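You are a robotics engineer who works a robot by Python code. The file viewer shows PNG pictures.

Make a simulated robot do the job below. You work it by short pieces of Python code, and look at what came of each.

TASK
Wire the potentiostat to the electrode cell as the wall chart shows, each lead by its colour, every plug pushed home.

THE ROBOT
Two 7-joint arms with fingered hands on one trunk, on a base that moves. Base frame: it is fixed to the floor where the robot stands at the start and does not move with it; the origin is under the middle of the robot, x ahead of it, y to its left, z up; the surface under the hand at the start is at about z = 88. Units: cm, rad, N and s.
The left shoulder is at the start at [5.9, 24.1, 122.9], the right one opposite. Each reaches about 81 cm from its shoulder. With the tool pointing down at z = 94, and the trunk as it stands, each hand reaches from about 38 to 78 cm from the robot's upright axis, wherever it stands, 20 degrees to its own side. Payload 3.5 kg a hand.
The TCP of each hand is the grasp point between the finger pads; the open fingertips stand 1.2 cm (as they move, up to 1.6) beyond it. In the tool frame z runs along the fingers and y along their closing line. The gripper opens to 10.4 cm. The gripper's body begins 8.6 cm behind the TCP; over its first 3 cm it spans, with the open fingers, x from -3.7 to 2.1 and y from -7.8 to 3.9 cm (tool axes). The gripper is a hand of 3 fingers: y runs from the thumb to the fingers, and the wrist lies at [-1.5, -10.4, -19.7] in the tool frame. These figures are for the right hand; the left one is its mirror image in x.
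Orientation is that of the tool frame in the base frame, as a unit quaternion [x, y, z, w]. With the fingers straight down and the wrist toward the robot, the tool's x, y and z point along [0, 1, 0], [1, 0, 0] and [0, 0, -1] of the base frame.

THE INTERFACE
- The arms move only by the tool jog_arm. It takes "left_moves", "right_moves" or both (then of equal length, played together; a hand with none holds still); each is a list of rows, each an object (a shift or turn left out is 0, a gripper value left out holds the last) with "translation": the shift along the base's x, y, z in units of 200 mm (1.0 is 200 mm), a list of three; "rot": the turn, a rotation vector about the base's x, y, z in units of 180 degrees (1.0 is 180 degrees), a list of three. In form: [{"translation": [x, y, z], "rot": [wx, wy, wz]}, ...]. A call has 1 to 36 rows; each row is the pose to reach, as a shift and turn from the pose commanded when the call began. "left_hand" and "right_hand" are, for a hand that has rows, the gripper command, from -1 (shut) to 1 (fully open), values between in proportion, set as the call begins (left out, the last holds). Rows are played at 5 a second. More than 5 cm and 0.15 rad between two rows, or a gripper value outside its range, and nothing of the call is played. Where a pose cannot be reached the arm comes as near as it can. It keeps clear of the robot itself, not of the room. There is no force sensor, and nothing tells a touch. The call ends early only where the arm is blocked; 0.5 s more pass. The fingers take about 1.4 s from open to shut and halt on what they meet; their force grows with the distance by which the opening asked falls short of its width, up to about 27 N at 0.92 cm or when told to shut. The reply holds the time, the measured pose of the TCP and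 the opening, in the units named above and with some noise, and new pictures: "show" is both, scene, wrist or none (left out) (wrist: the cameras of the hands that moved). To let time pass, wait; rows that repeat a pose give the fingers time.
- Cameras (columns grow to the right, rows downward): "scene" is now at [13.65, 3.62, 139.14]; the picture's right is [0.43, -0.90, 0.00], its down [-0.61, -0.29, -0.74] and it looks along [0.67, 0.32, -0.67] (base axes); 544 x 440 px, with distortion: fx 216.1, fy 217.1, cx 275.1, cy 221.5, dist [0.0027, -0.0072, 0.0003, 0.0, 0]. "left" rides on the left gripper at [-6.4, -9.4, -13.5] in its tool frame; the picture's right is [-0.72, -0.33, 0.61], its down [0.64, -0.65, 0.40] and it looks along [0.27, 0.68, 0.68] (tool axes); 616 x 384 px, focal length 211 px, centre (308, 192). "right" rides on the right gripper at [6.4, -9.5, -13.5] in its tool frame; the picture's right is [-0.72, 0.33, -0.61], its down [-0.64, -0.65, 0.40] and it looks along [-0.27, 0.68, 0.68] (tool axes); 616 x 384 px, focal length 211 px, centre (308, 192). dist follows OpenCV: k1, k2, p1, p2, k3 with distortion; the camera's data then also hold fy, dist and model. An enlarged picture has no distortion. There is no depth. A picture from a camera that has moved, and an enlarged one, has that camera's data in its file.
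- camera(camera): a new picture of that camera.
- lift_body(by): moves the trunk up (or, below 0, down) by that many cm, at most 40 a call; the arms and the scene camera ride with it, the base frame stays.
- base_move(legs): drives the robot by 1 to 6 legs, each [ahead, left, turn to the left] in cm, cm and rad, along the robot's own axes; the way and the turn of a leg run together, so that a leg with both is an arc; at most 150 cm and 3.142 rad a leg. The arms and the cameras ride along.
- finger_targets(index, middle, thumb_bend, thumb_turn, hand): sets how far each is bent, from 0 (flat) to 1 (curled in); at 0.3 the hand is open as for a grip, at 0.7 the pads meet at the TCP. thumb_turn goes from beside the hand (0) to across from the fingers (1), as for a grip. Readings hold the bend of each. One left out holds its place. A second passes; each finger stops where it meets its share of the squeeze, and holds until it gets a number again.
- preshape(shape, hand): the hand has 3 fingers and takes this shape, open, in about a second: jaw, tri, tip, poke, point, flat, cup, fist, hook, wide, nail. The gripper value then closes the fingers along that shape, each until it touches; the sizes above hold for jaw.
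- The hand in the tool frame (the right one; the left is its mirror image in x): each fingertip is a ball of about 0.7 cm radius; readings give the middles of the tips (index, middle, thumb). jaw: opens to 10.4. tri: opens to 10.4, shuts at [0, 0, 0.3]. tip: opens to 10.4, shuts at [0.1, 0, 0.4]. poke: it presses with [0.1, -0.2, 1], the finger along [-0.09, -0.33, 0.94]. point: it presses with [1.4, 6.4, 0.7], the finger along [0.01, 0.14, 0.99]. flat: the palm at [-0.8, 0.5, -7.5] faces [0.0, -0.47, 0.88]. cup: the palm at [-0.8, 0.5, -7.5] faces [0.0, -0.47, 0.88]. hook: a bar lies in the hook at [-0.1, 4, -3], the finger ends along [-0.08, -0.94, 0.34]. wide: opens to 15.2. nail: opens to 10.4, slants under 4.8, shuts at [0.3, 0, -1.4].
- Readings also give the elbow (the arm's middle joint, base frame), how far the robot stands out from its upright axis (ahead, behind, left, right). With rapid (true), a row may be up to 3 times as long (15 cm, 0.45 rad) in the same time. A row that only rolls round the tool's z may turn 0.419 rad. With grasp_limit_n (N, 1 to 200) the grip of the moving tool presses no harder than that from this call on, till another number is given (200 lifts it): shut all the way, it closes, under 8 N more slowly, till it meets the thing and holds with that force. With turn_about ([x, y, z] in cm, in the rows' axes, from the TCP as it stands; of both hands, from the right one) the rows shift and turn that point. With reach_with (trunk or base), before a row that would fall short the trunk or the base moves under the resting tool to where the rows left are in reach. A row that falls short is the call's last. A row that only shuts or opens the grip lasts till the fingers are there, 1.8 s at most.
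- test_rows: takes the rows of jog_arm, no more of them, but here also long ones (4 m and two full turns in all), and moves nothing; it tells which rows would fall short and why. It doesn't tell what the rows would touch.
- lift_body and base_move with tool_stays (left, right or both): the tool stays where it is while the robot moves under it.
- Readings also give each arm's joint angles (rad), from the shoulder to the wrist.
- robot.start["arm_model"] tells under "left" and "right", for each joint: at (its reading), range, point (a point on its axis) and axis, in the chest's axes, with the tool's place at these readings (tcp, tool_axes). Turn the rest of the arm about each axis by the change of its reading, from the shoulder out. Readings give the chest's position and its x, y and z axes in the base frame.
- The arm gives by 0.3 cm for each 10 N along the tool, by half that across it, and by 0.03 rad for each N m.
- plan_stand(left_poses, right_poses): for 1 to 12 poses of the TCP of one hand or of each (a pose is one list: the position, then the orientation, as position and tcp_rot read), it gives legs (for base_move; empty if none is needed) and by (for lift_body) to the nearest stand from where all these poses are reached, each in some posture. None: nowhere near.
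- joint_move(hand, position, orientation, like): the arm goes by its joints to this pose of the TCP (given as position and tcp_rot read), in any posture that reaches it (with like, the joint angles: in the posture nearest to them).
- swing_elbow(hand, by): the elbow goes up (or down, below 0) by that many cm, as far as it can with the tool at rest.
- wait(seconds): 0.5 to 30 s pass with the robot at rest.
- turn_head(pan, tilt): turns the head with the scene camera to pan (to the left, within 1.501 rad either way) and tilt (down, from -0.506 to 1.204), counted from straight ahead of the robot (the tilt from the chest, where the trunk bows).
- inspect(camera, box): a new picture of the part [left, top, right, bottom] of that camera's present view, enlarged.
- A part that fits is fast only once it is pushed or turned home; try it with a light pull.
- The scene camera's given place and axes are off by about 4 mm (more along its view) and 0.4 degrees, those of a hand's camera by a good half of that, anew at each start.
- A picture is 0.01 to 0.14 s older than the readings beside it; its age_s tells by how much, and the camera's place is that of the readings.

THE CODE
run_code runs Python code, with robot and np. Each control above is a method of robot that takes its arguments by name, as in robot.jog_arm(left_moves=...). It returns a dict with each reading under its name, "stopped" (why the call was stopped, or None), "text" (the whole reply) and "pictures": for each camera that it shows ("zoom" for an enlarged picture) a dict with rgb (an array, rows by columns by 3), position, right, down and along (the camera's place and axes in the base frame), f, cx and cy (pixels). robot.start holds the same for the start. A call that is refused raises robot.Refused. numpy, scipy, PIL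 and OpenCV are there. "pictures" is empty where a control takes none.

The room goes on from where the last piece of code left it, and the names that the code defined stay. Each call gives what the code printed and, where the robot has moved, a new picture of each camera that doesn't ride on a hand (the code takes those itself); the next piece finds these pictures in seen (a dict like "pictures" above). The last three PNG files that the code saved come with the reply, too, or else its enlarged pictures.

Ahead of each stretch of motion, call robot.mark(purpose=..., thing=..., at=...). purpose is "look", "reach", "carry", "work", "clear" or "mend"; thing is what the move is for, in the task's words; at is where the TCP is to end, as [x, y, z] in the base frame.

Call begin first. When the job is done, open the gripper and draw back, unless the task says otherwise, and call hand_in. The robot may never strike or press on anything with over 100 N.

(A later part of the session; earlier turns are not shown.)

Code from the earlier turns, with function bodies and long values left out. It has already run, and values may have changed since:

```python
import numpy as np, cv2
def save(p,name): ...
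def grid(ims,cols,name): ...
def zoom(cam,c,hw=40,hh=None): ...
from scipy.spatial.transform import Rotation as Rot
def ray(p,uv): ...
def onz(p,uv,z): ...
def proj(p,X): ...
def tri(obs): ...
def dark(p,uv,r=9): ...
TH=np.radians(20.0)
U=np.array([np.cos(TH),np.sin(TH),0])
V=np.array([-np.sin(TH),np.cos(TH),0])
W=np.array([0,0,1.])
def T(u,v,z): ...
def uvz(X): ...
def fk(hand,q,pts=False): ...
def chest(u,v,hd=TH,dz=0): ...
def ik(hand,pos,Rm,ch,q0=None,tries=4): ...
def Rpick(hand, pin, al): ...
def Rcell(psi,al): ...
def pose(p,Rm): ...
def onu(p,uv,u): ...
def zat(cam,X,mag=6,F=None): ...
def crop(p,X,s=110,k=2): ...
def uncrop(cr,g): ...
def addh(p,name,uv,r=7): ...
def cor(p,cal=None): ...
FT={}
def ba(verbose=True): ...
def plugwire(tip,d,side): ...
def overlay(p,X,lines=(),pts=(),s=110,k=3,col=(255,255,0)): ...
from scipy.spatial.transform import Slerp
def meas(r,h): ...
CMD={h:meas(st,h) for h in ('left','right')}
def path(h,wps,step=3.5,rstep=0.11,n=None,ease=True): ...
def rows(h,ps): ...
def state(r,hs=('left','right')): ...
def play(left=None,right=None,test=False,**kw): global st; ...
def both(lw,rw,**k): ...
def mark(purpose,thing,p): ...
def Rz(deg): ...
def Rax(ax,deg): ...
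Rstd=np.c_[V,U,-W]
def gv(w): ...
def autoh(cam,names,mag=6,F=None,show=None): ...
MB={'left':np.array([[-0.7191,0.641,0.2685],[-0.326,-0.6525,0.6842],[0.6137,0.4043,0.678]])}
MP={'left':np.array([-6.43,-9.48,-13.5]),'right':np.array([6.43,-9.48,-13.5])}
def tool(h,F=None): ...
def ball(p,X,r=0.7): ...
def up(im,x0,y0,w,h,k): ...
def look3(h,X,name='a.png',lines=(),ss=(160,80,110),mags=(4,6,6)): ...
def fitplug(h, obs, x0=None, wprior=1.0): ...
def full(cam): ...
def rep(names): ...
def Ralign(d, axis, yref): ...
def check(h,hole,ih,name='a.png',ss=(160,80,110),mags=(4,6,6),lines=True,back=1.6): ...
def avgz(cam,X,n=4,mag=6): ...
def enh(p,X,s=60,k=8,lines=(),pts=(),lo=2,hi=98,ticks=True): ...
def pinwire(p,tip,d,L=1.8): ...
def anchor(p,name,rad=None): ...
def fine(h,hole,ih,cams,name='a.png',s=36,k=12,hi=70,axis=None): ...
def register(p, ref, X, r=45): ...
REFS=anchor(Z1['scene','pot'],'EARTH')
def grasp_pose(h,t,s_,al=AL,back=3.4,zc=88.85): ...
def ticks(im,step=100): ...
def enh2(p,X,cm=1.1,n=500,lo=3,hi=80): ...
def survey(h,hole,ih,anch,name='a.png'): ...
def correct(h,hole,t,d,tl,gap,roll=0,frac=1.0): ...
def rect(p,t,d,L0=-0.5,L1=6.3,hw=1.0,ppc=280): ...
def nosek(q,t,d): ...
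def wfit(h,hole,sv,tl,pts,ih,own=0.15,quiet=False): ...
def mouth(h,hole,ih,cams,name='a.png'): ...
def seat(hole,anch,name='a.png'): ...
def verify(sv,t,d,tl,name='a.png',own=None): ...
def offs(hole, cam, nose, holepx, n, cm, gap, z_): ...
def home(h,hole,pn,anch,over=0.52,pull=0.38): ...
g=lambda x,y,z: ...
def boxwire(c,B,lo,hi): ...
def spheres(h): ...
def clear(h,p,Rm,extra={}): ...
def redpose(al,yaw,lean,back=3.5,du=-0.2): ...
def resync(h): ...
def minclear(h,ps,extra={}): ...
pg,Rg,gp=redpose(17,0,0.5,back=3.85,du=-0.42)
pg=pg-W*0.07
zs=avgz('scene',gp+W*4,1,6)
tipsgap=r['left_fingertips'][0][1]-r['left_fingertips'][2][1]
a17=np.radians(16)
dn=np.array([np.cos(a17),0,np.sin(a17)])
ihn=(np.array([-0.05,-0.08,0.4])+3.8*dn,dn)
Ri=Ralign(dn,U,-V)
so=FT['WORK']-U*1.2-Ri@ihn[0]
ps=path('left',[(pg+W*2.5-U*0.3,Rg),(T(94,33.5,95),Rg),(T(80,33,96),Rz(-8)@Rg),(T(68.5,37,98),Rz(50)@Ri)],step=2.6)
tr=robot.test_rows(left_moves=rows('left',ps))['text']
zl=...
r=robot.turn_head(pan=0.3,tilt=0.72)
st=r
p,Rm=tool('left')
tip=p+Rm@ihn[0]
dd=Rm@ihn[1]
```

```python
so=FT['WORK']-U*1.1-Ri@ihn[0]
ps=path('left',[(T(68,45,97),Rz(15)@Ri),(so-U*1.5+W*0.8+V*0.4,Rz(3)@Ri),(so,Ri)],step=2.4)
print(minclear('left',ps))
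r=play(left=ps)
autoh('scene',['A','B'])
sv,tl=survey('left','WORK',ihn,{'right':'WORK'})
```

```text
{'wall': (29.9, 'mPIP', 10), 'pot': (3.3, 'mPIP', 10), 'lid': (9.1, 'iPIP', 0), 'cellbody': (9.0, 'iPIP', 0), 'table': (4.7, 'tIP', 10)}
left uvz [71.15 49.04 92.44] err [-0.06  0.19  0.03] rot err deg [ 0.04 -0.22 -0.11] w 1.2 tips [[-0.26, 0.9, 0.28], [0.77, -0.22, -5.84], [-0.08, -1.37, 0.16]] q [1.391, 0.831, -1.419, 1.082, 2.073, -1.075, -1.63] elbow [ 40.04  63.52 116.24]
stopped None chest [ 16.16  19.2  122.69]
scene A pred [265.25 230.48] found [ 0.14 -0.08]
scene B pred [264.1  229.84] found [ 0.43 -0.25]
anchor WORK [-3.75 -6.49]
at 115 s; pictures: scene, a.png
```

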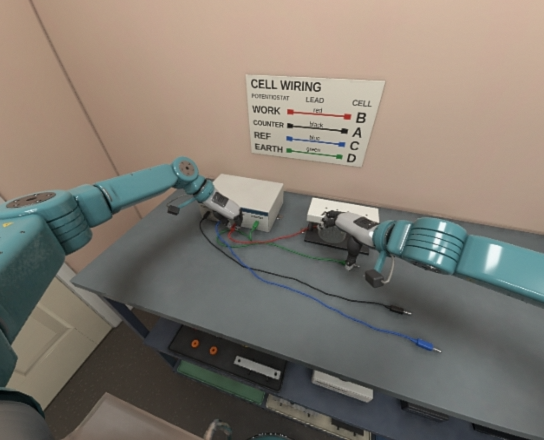

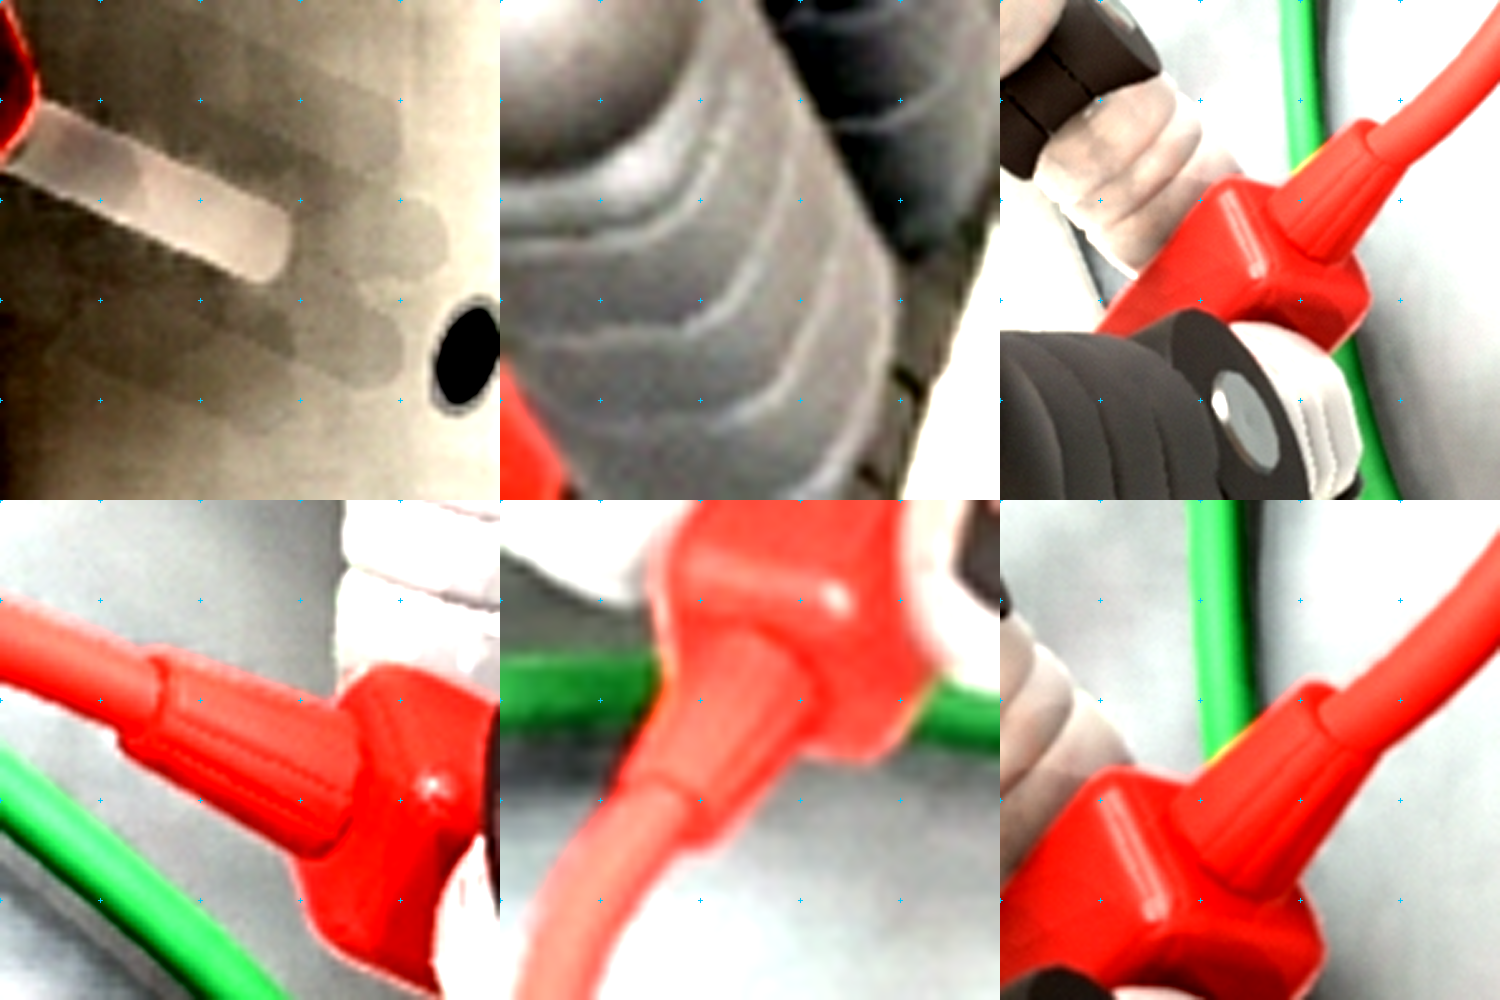

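```python
pts=[('right',1,'n',(286,252)),('right',1,'a',(100,168)),('right',2,'s',(141,696)),('right',2,'b',(320,785)),('scene',2,'s',(660,818)),('scene',2,'b',(752,690)),('left',2,'s',(1346,718)),('left',2,'b',(1228,845))]
t,d,ih=wfit('left','WORK',sv,tl,pts,ihn)
p1,R1=correct('left','WORK',t,d,tl,0.3,frac=0.9);print(uvz(p1-CMD['left'][0]),np.degrees(Rot.from_matrix(R1@CMD['left'][1].T).as_rotvec()))
if np.linalg.norm(p1-CMD['left'][0])<1.4:
    r=play(left=path('left',[(p1,R1)],step=0.35,rstep=0.05))
    sv,tl=survey('left','WORK',ih,{'right':'WORK'})
```

```text
tip-hole [-1.08  0.29 -0.06] sd [0.03 0.07 0.04] dir [1.0, -0.013, 0.02] own shift [-0.09 -0.11  0.03] res [[0.0, 0.0], [-0.0], [-0.01, -0.0], [0.02, -0.03], [0.02, 0.0], [-0.01, -0.02], [-0.0, 0.0], [0.01, 0.01]]
in hand (array([ 3.64, -0.35,  1.5 ]), array([0.97, 0.01, 0.26]))
[ 0.79 -0.34  0.13] [-0.35  0.95  0.66]
left uvz [71.97 48.56 92.36] err [-0.04  0.05 -0.17] rot err deg [-0.04  0.02 -0.09] w 1.21 tips [[-0.26, 0.9, 0.28], [0.77, -0.22, -5.84], [-0.08, -1.37, 0.16]] q [1.403, 0.789, -1.419, 1.025, 2.072, -1.1, -1.618] elbow [ 40.75  62.68 116.25]
stopped None chest [ 16.16  19.2  122.69]
anchor WORK [-3.54 -6.54]
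at 116 s; pictures: scene, a.png
```

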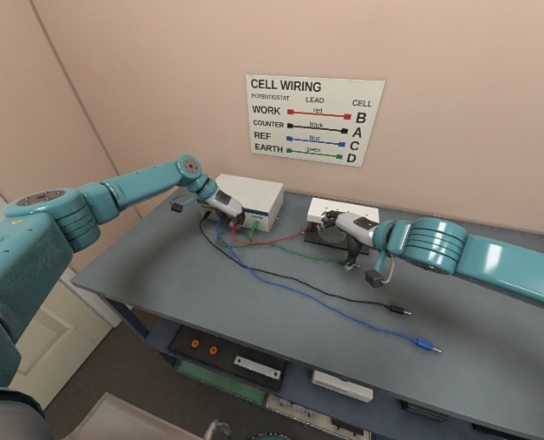

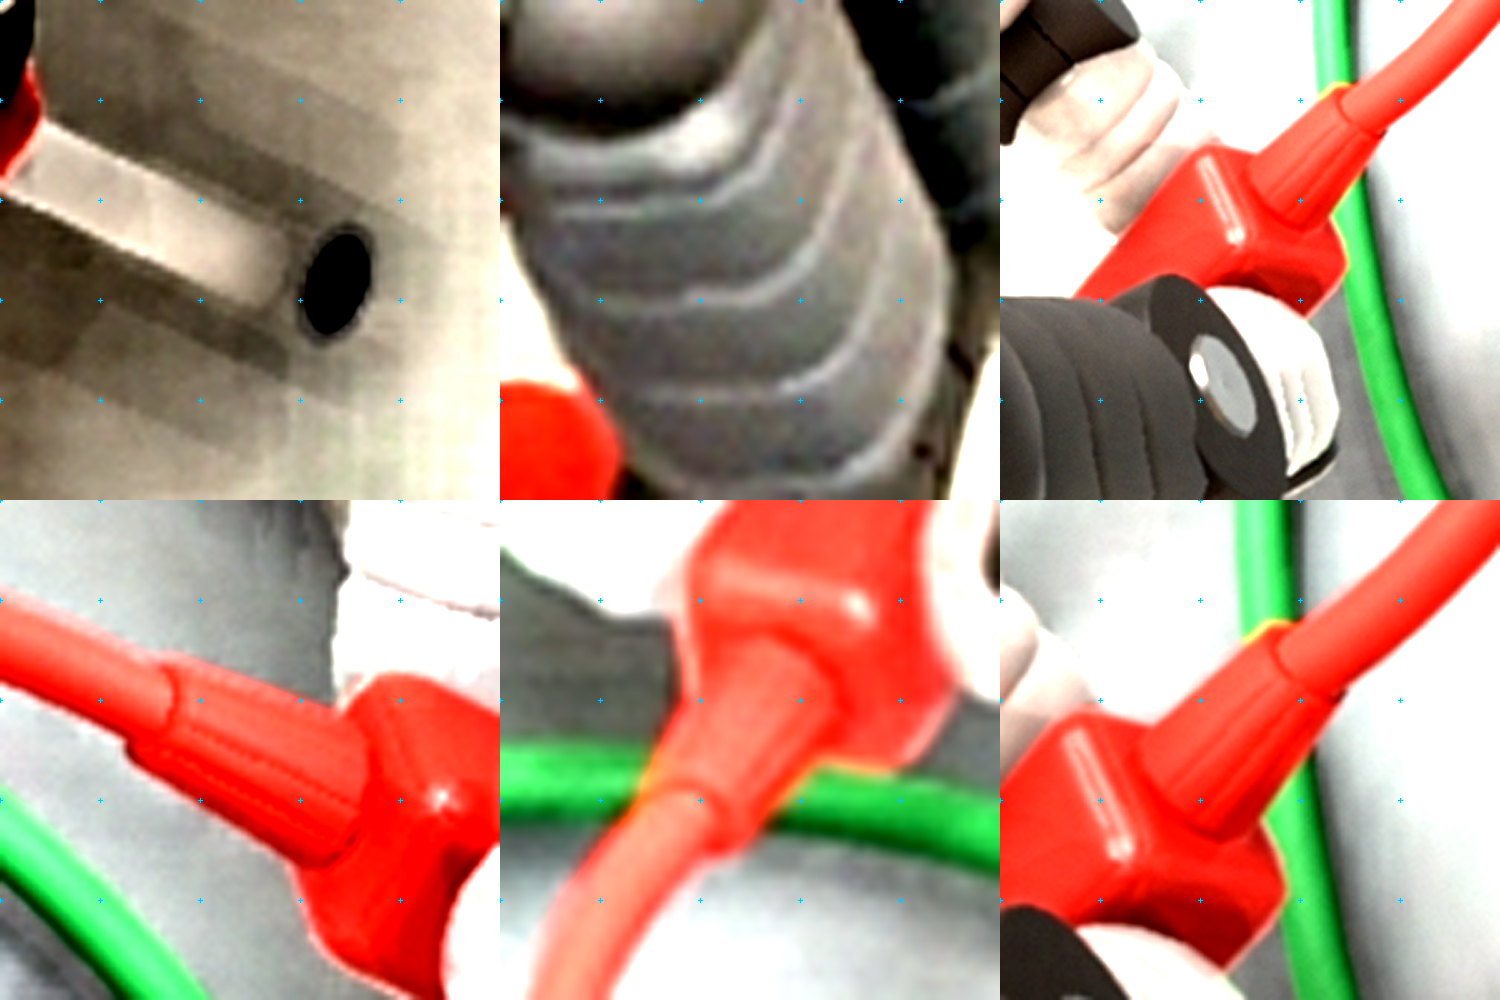

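```python
pts=[('right',1,'n',(287,281)),('right',1,'a',(100,192)),('right',2,'s',(150,704)),('right',2,'b',(330,793)),('scene',2,'s',(682,823)),('scene',2,'b',(775,693)),('left',2,'s',(1307,660)),('left',2,'b',(1193,787))]
t,d,ih=wfit('left','WORK',sv,tl,pts,ih)
e=uvz(t-FT['WORK'])
if max(abs(e[1]),abs(e[2]))<0.3:
    p0,R0=CMD['left'];p1=p0-V*e[1]*0.8-W*e[2]*0.8+U*(-0.08-e[0])
    mark('work','red plug into WORK',p1+U*1.88)
    r=play(left=[((p0+p1)/2,R0),(p1,R0)])
    mouth('left','WORK',ih,['right'])
```

```text
tip-hole [-0.41 -0.12 -0.05] sd [0.04 0.07 0.04] dir [1.0, -0.016, -0.002] own shift [-0.08 -0.21  0.12] res [[-0.0, 0.0], [-0.0], [-0.01, -0.01], [0.0, -0.02], [0.02, -0.01], [-0.01, 0.01], [0.0, 0.01], [0.0, -0.01]]
in hand (array([ 3.6 , -0.39,  1.57]), array([0.97, 0.03, 0.26]))
left uvz [72.32 48.69 92.39] err [-0.01  0.08 -0.18] rot err deg [ 0.09 -0.07 -0.07] w 1.21 tips [[-0.26, 0.9, 0.28], [0.77, -0.22, -5.84], [-0.08, -1.37, 0.16]] q [1.403, 0.771, -1.415, 0.99, 2.073, -1.112, -1.634] elbow [ 41.2   62.09 116.1 ]
stopped None chest [ 16.16  19.2  122.69]
at 116 s; pictures: scene, a.png
```

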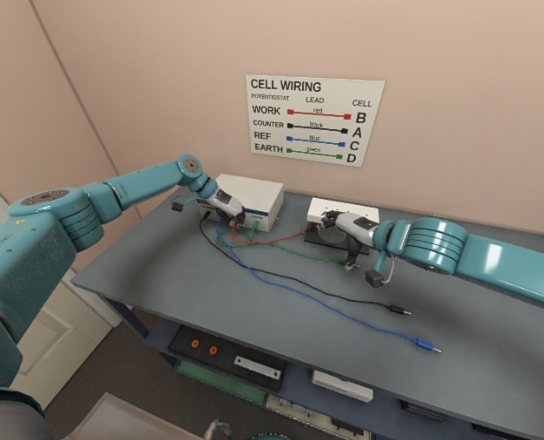

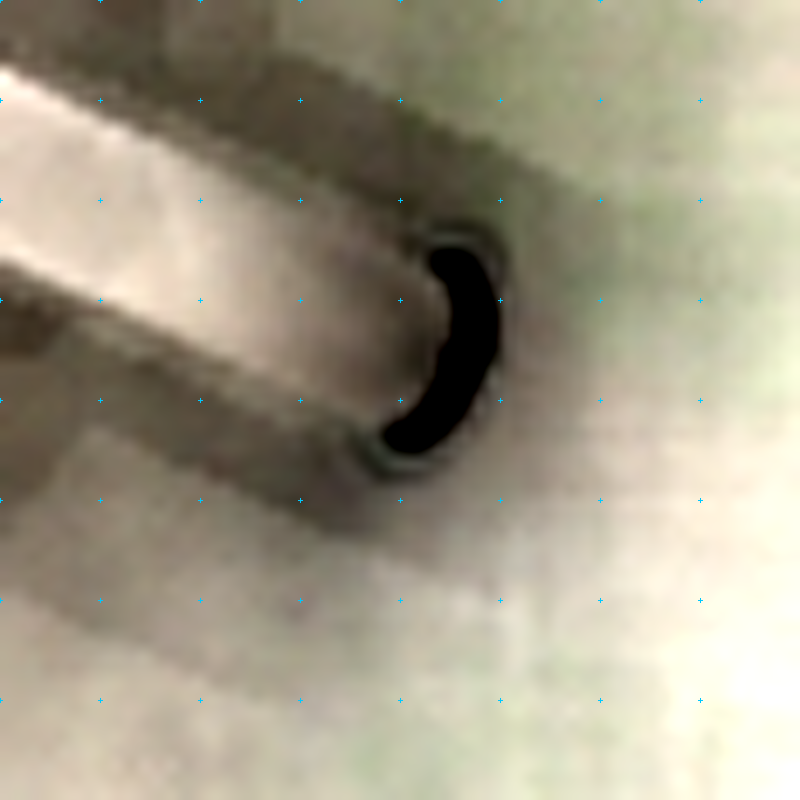

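```python
p0,R0=CMD['left'];pn=p0+U*1.88
r=play(left=[(p0+U*x,R0) for x in (0.12,0.26,0.4)])
mouth('left','WORK',ih,['right'])
```

```text
left uvz [72.72 48.67 92.44] err [-0.02  0.06 -0.13] rot err deg [-0.04  0.02 -0.09] w 1.21 tips [[-0.26, 0.9, 0.28], [0.77, -0.22, -5.84], [-0.01, -1.43, 0.12]] q [1.407, 0.754, -1.412, 0.956, 2.075, -1.122, -1.646] elbow [ 41.51  61.77 116.37]
stopped None chest [ 16.15  19.19 122.69]
at 117 s; pictures: scene, a.png
```

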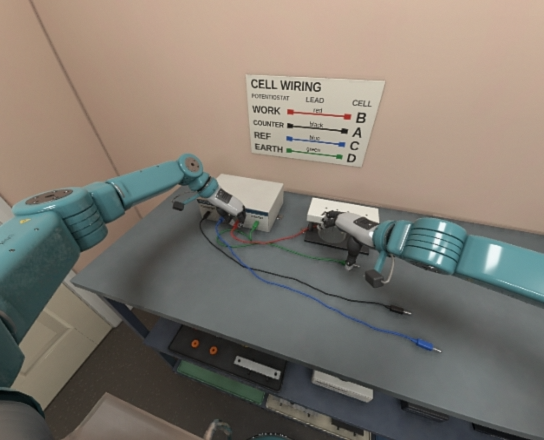

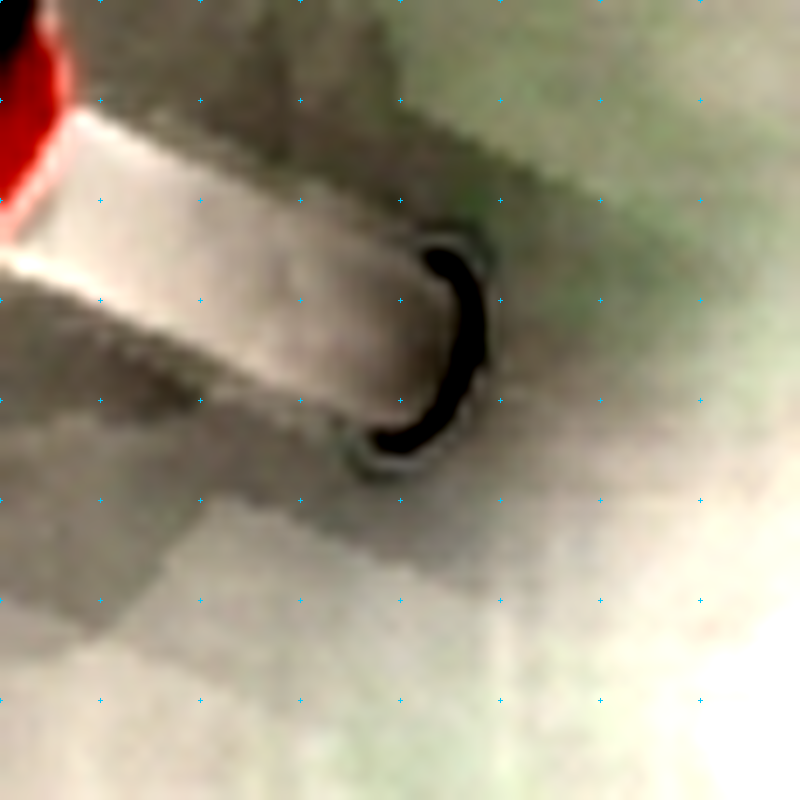

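```python
ANW={'scene':(REFS,T(76.2,38.9,88.3)),'right':(sv['right'][0],T(76.17,43.5,94.2))}
print(proj(cor(sv['right'][0]),T(76.17,43.5,94.2)))
home('left','WORK',pn,ANW,over=0.55)
```

```text
[453.17 279.13]
left uvz [74.33 48.56 92.54] err [-0.44 -0.06 -0.03] rot err deg [-0.07  0.26 -0.21] w 0.98 tips [[-0.26, 0.9, 0.28], [0.82, -0.19, -5.83], [-0.2, -1.26, 0.22]] q [1.419, 0.658, -1.393, 0.777, 2.082, -1.185, -1.716] elbow [ 43.18  59.76 115.93]
stopped None chest [ 16.08  19.11 122.6 ]
no anchor scene register.<locals>.<lambda>() missing 3 required positional arguments: 'a', 'b', and 'c_'
register [ 0.2  -6.34] 0.988
left uvz [73.96 48.66 92.51] err [ 0.12  0.05 -0.06] rot err deg [-0.13 -0.22  0.01] w 0.96 tips [[-0.04, 0.95, 0.26], [0.74, -0.14, -5.94], [0.02, -1.15, 0.16]] q [1.41, 0.696, -1.391, 0.853, 2.072, -1.152, -1.682] elbow [ 42.62  60.18 115.85]
stopped None chest [ 16.19  19.33 122.56]
no anchor scene register.<locals>.<lambda>() missing 3 required positional arguments: 'a', 'b', and 'c_'
register [-5.87 -6.63] 0.988
at 120 s; pictures: scene, a.png, b.png
```

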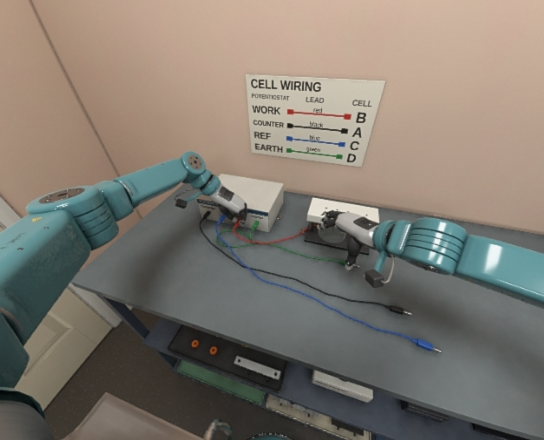

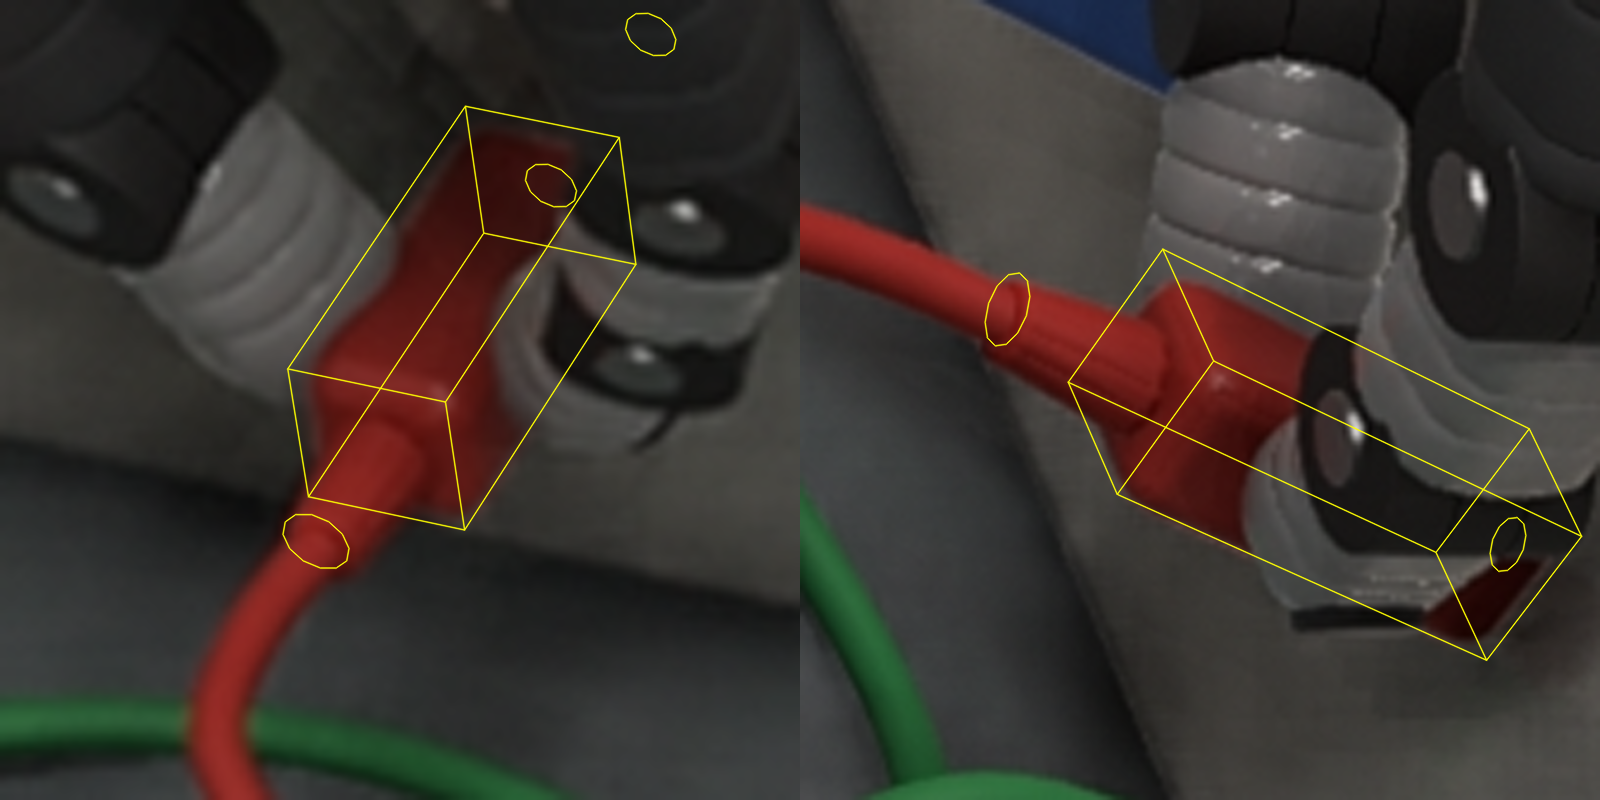

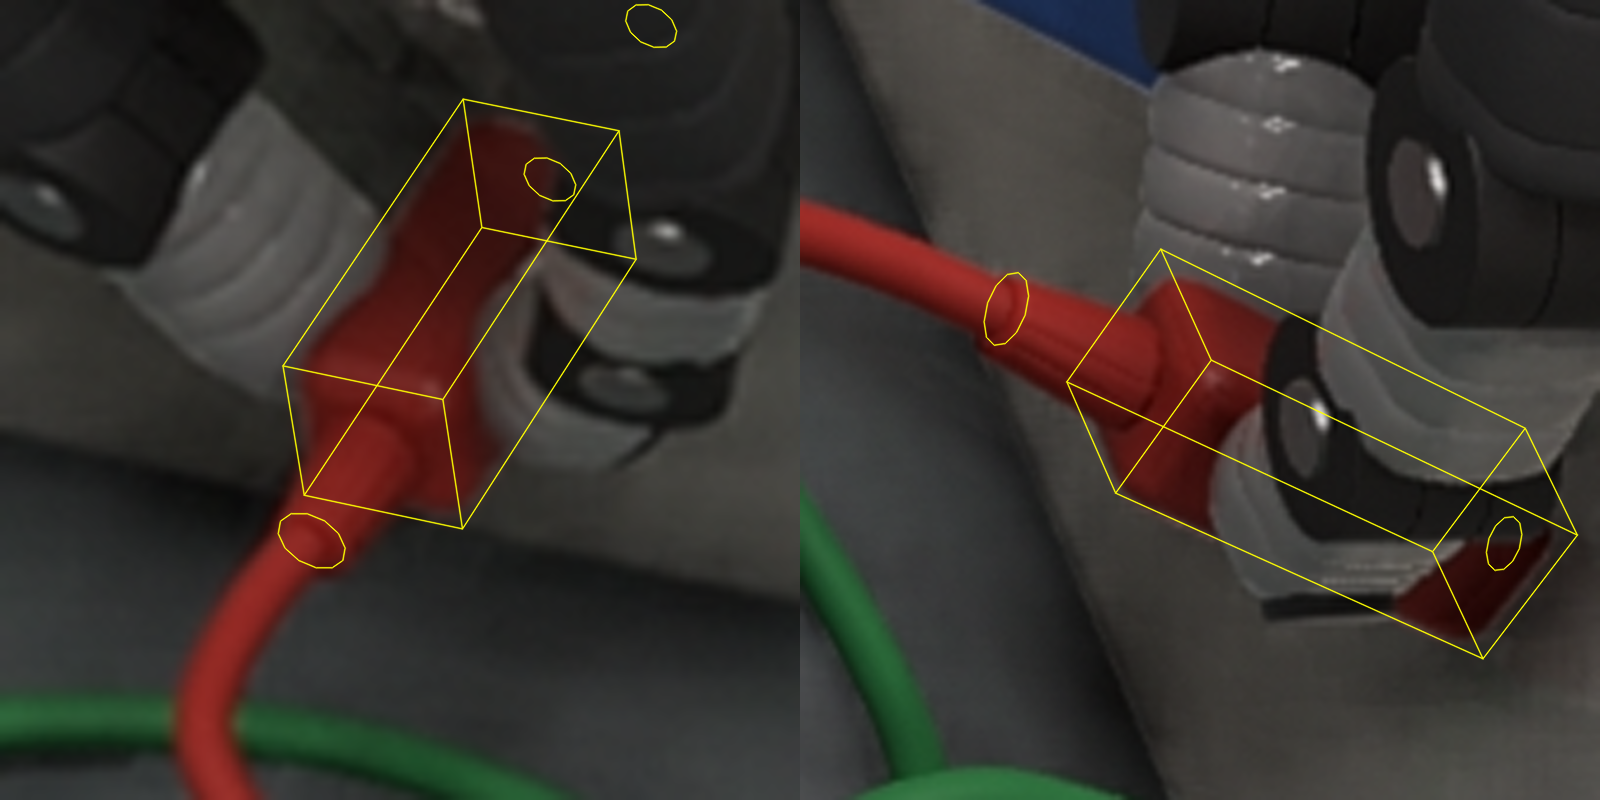

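```python
R0=CMD['left'][1]
RobsL=Rz(-55)@Rax(V,-20)@Rstd;PobsL=T(72.5,51,104)
camL=PobsL+RobsL@MP['left'];B=RobsL@MB['left']
pc=dict(position=camL,right=B[:,0],down=B[:,1],along=B[:,2],f=211,cx=308,cy=192)
print('cam',uvz(camL),[(k,proj(pc,FT[k]).round(),proj(pc,FT[k]+W*6).round()) for k in 'ABCD'])
mark('clear','red plug in WORK',PobsL)
r=play(left=[(pn,R0)])
r=play(left=[(pn,R0)],left_hand=gv(2.4))
ps=path('left',[(pn-U*0.6+W*2.2,R0),(pn-U*2.0+W*7,Rz(10)@R0),(PobsL,RobsL)],step=3)
print(minclear('left',ps))
r=play(left=ps)
F=full('scene');Lf=full('left')
ks={'kR':onz(cor(F),(399,311),88.6),'bR':onz(cor(F),(425,346),88.6)};print({k:uvz(v) for k,v in ks.items()})
ZZ={k:avgz('scene',X,1,6) for k,X in ks.items()};CC={k:overlay(ZZ[k],ks[k],s=160,k=2) for k in ks}
grid([CC['kR'][0],CC['bR'][0],Lf['rgb']],3,'a.png')
```

```text
cam [ 59.47  58.39 113.44] [('A', array([350., 123.]), array([331.,  99.])), ('B', array([354., 114.]), array([335.,  91.])), ('C', array([357., 106.]), array([339.,  83.])), ('D', array([362.,  94.]), array([345.,  72.]))]
left uvz [73.96 48.68 92.45] err [-0.26  0.07 -0.12] rot err deg [-0.02 -0.09 -0.09] w 0.96 tips [[-0.22, 0.82, 0.32], [0.74, -0.14, -5.94], [-0.14, -1.23, 0.19]] q [1.412, 0.679, -1.388, 0.819, 2.073, -1.168, -1.698] elbow [ 42.7   60.11 116.03]
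stopped None chest [ 16.1   19.23 122.55]
left uvz [74.21 48.65 92.39] err [-0.01  0.04 -0.18] rot err deg [-0.03 -0.08 -0.11] w 2.47 tips [[-0.02, 1.88, 0.37], [0.87, -0.39, -4.77], [-0.03, -2.02, 0.27]] q [1.412, 0.677, -1.388, 0.813, 2.073, -1.168, -1.702] elbow [ 42.88  59.76 115.98]
stopped None chest [ 16.2   19.16 122.52]
{'wall': (27.2, 'ring0', 0), 'pot': (0.7, 'mPIP', 0), 'lid': (18.1, 'iPIP', 0), 'cellbody': (17.6, 'iPIP', 0), 'table': (6.5, 'tIP', 0)}
left uvz [ 72.49  51.13 103.88] err [-0.01  0.13 -0.12] rot err deg [ 0.36  0.07 -0.06] w 2.46 tips [[-0.02, 1.88, 0.37], [0.95, -0.35, -4.7], [-0.03, -2.02, 0.27]] q [1.438, 1.004, -1.306, 1.178, 2.258, -0.951, -1.082] elbow [ 36.41  67.02 119.07]
stopped None chest [ 16.03  19.28 123.04]
{'kR': array([59.36,  0.06, 88.6 ]), 'bR': array([52.56, -4.39, 88.6 ])}
at 125 s; pictures: scene, a.png
```

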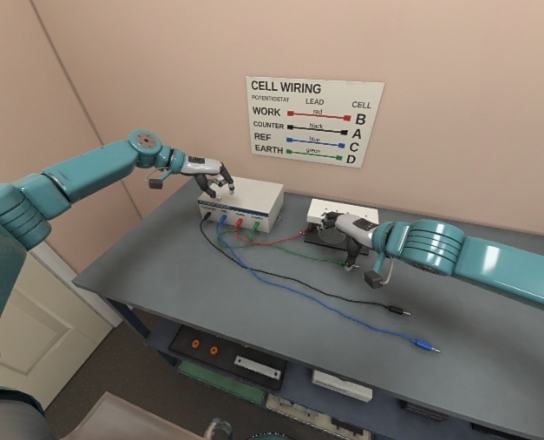

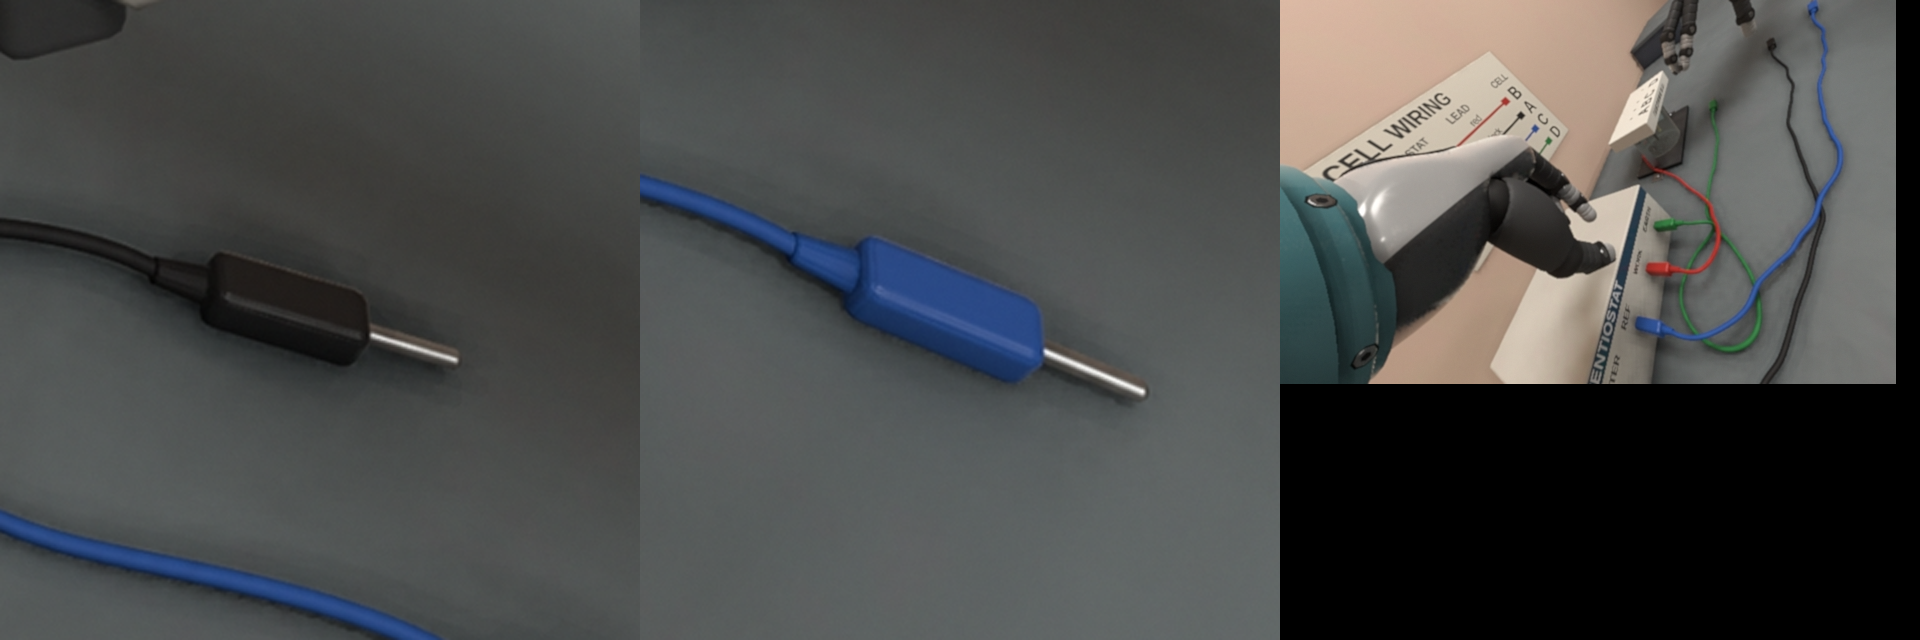

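```python
def ontable(z_,c,tp_,s_): 
    q=cor(z_);t=onz(q,uncrop(c,tp_),88.6);s=onz(q,uncrop(c,s_),88.6);print(uvz(t),uvz(s),'len',np.linalg.norm(t-s).round(2));return t,s
PT={'kR':ontable(ZZ['kR'],CC['kR'],(459,358),(153,270)),'bR':ontable(ZZ['bR'],CC['bR'],(1145-640,392),(792-640,246))}
a30=np.radians(29);dR_=np.array([-np.cos(a30),0,np.sin(a30)]);ihR=(np.array([0.05,-0.08,0.4])+3.45*dR_,dR_)
def Rins(ih,psi):
    ps_=np.radians(psi);return Ralign(ih[1],-W,U*np.sin(ps_)-V*np.cos(ps_))
print(uvz(Rins(ihR,65)[:,2]),uvz(Rins(ihR,65)[:,1]))
bx=st['robot x, y, heading'];b0=uvz([bx[0],bx[1],0])
tg=[('kR',)+grasp_pose('right',*PT['kR'])[:2],('bR',)+grasp_pose('right',*PT['bR'])[:2],('gR',)+grasp_pose('right',FT['gRt'].copy(),FT['gRs'].copy())[:2],('rR',)+grasp_pose('right',T(90,-6,88.6),T(90,-0.2,88.6))[:2]]
for k in 'AD':
    for psi in (50,65,80):
        Ri=Rins(ihR,psi);tg.append((k+str(psi),FT[k]-W*2.3-Ri@ihR[0],Ri))
for hd in (0,20):
    ch=chest(b0[0],b0[1],TH+np.radians(hd),0);print('heading',hd,'left obs',ik('left',PobsL,RobsL,ch,q0=st['left_joint angles'],tries=1))
    for n,p,Rm in tg:
        e,q=ik('right',p,Rm,ch,q0=st['right_joint angles'],tries=1);print(' ',n,round(e,2),q,'elbow',uvz(ch[0]+ch[1]@fk('right',q,True)[2][3]))
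print(st['right_joint angles'])
```

```text
[59.33 -2.53 88.6 ] [59.52  3.27 88.6 ] len 5.8
[52.22 -7.33 88.6 ] [53.06 -1.61 88.6 ] len 5.79
[ 0.37  0.79 -0.48] [ 0.91 -0.42  0.  ]
heading 0 left obs (np.float64(1.3176937584538059e-06), array([ 1.43,  1.01, -1.31,  1.2 ,  2.26, -0.94, -1.07]))
  kR 0.0 [ 1.45  0.48 -1.86  1.93 -2.58  1.75 -1.73] elbow [ 45.45 -16.31 115.84]
  bR 0.0 [ 1.43  0.63 -1.91  2.18 -2.59  1.9  -1.54] elbow [ 43.25 -20.42 115.61]
  gR 0.0 [ 1.43 -0.   -1.77  1.15 -2.51  1.53 -1.99] elbow [ 47.45  -1.98 115.09]
  rR 5.16 [ 1.43 -0.07 -1.76  0.2  -2.27  0.79 -2.62] elbow [ 47.17   0.03 115.05]
  A50 0.0 [ 1.82  0.05 -2.34  1.34 -2.81  0.84  0.26] elbow [ 48.53  -4.14 125.42]
  A65 1.02 [ 1.13  0.28 -1.13  1.28 -2.81  0.64 -1.15] elbow [ 44.37 -10.53 108.58]
  A80 0.0 [ 1.22  0.31 -1.24  1.13 -2.2   0.37 -1.71] elbow [ 45.27 -11.48 110.82]
  D50 2.85 [ 1.75  0.46 -2.08  1.51 -2.81  0.76 -0.14] elbow [ 46.49 -16.01 123.7 ]
  D65 0.0 [ 1.01  0.53 -0.97  1.43 -2.64  0.57 -1.38] elbow [ 40.64 -18.02 107.28]
  D80 0.0 [ 1.26  0.59 -1.32  1.2  -1.61  0.3  -2.21] elbow [ 42.96 -19.21 112.74]
heading 20 left obs (np.float64(0.37787496024879813), array([ 1.59,  0.12, -1.39,  0.2 ,  2.37, -1.26, -1.43]))
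  kR 0.0 [ 1.35  0.95 -1.83  2.25 -2.63  1.89 -1.56] elbow [ 51.46 -16.52 115.85]
  bR 0.0 [ 1.47  1.03 -2.11  2.46 -2.6   1.96 -1.26] elbow [ 50.55 -18.67 117.88]
  gR 0.0 [ 1.45  0.53 -1.78  1.64 -2.49  1.71 -1.75] elbow [ 55.55  -4.38 116.09]
  rR 0.0 [ 1.42  0.55 -1.66  0.73 -2.41  1.03 -2.4 ] elbow [ 55.4   -4.89 115.71]
  A50 1.45 [ 2.    0.46 -2.52  1.78 -2.81  1.09  0.39] elbow [ 55.71  -3.25 129.64]
  A65 2.19 [ 0.57  0.47 -0.31  1.72 -2.81  0.87 -1.59] elbow [44.3  -8.49 99.77]
  A80 0.0 [ 0.87  0.83 -0.87  1.62 -2.56  0.52 -1.37] elbow [ 48.75 -15.33 108.34]
  D50 4.04 [ 0.34  0.48  0.04  1.88 -2.81  0.96 -1.65] elbow [ 39.43 -11.51  97.69]
  D65 0.0 [ 0.53  1.01 -0.56  1.83 -2.8   0.63 -1.1 ] elbow [ 43.43 -21.46 108.23]
  D80 0.0 [ 0.96  1.19 -1.12  1.64 -2.22  0.21 -1.49] elbow [ 45.91 -22.94 114.95]
[1.466, 0.635, -1.569, 1.906, -2.447, 0.689, -2.309]
at 125 s; pictures: none, as the robot has not moved
```

```python
pg,Rg,gp=grasp_pose('right',*[x.copy() for x in PT['kR']],back=3.45)
mark('reach','black lead, right plug',pg)
r=robot.preshape(shape='tip',hand='right');st=r;resync('right')
ps=path('right',[(pg+W*7+V*2,Rz(8)@Rg),(pg+W*3.5,Rg)],step=2.6)
Ri=Rins(ihR,80);so=FT['A']+W*1.0-Ri@ihR[0]
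tr=robot.test_rows(right_moves=rows('right',ps+[(pg,Rg),(pg+W*4,Rg),(so,Ri),(so-W*3.3,Ri)]))['text'];print(tr)
print(len(ps),minclear('right',ps))
r=play(right=ps,right_hand=gv(2.4))
zl=avgz('right',gp,1,4);c1=overlay(zl,gp,plugwire(PT['kR'][0],PT['kR'][0]-PT['kR'][1],W),s=160,k=2)
zr=avgz('scene',T(90,-3,88.6),1,4)
grid([c1[0],zr['rgb']],2,'a.png')
```

```text
every row is in reach
right fingertips at the last pose, as now bent (base frame): [[74.2, 49.1, 100.3], [69.0, 43.4, 101.8], [62.7, 46.9, 100.3]]
13 {'wall': (35.5, 'mPIP', 0), 'pot': (22.7, 'iPIP', 0), 'lid': (9.8, 'mPIP', 0), 'cellbody': (10.4, 'mPIP', 0), 'table': (4.9, 'tIP', 12)}
right uvz [59.54  1.07 92.67] err [ 0.02 -0.07 -0.06] rot err deg [-0.3  -0.12  0.18] w 2.19 tips [[0.03, 1.86, 0.39], [-0.86, -0.26, -4.71], [0.03, -2.01, 0.34]] q [1.618, 0.468, -1.916, 1.979, -2.431, 1.745, -1.693] elbow [ 46.01 -15.93 119.73]
stopped None chest [ 16.09  19.25 122.68]
at 129 s; pictures: scene, a.png
```

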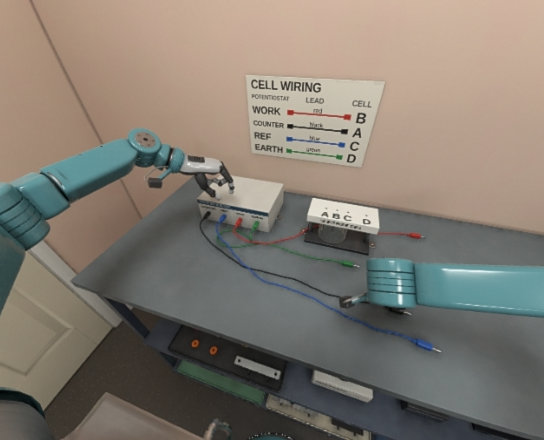

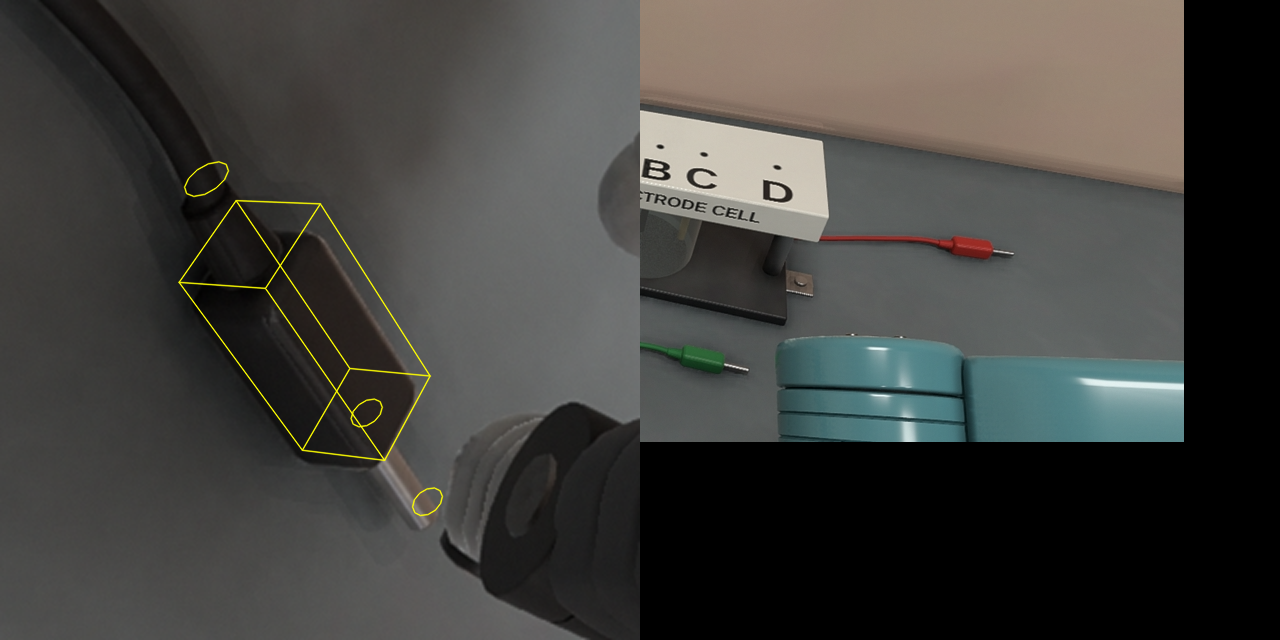

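```python
pg=pg-U*0.05-V*0.08
r=play(right=[(pg+W*x,Rg) for x in (2.3,1.2,0.5,0.1,0)])
o=look3('right',gp,ss=(160,80,110))
```

```text
right uvz [59.45  1.08 89.23] err [-0.02  0.02 -0.  ] rot err deg [-0.29 -0.09  0.24] w 2.2 tips [[0.03, 1.86, 0.39], [-0.86, -0.26, -4.71], [0.03, -2.01, 0.34]] q [1.557, 0.447, -1.963, 1.922, -2.496, 1.698, -1.663] elbow [ 46.18 -15.49 117.72]
stopped None chest [ 16.08  19.24 122.69]
at 130 s; pictures: scene, a.png
```

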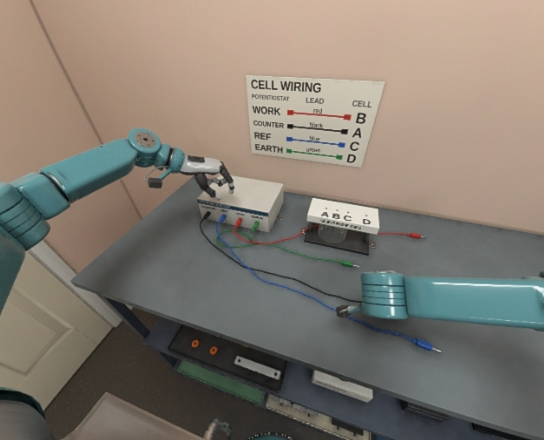

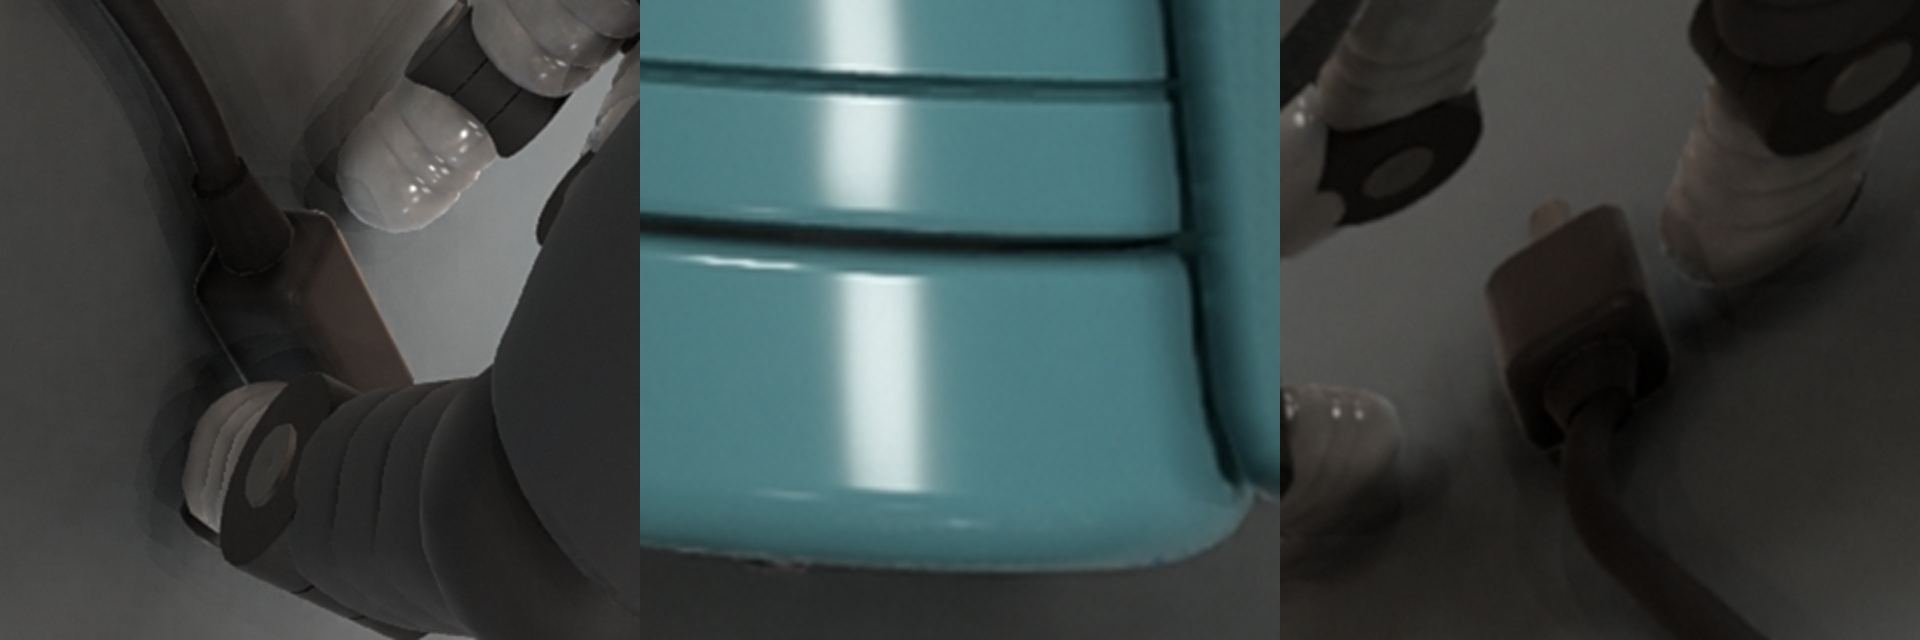

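```python
def Rmix(Ra,Rb,f): return Slerp([0,1],Rot.from_matrix([Ra,Rb]))(f).as_matrix()
def pinched(r,h): return r[h+'_fingertips'][0][1]-r[h+'_fingertips'][2][1]>1.8
r=play(right=[CMD['right']],right_hand=-1)
so=FT['A']+W*1.2-Ri@ihR[0]
ps=path('right',[(pg+W*4,Rmix(Rg,Ri,0.03)),(T(67,11,102),Rmix(Rg,Ri,0.45)),(so+T(-2.5,-1.2,3.0),Rmix(Rg,Ri,0.92)),(so,Ri)],step=2.8)
print(len(ps),minclear('right',ps));tr=robot.test_rows(right_moves=rows('right',ps))['text'];print(tr)
if pinched(r,'right') and tr.startswith('every row'):
    mark('carry','black lead, right plug to cell A',so)
    r=play(right=ps)
    sv,tl=survey('right','A',ihR,{'left':'A','scene':'A'})
    o=look3('right',FT['A']+W*3.5,'b.png',ss=(170,120,190))
```

```text
right uvz [59.65  1.13 89.27] err [0.19 0.07 0.04] rot err deg [-0.2  -0.16  0.26] w 0.41 tips [[0.03, 1.19, 0.5], [-0.86, -0.26, -4.71], [0.08, -1.29, 0.26]] q [1.557, 0.447, -1.962, 1.922, -2.496, 1.698, -1.663] elbow [ 46.18 -15.49 117.72]
stopped None chest [ 16.08  19.24 122.69]
19 {'wall': (18.3, 'iPIP', 18), 'pot': (18.6, 'tIP', 18), 'lid': (3.9, 'mPIP', 18), 'cellbody': (6.1, 'mPIP', 18), 'table': (2.8, 'tIP', 0)}
every row is in reach
right fingertips at the last pose, as now bent (base frame): [[69.7, 48.4, 103.7], [69.1, 43.2, 105.4], [67.3, 47.8, 103.8]]
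right uvz [ 80.6   21.51 103.91] err [-0.15  0.03  0.03] rot err deg [-0.05 -0.26  0.02] w 0.68 tips [[0.31, 0.98, 0.48], [-0.88, -0.23, -5.87], [0.13, -1.15, 0.28]] q [1.337, 0.344, -1.323, 1.185, -2.194, 0.403, -1.597] elbow [ 45.72 -12.49 113.15]
stopped None chest [ 16.09  19.23 122.68]
anchor A [-3.87 -6.88]
anchor A [ 0.44 -0.33]
at 135 s; pictures: scene, a.png, b.png
```

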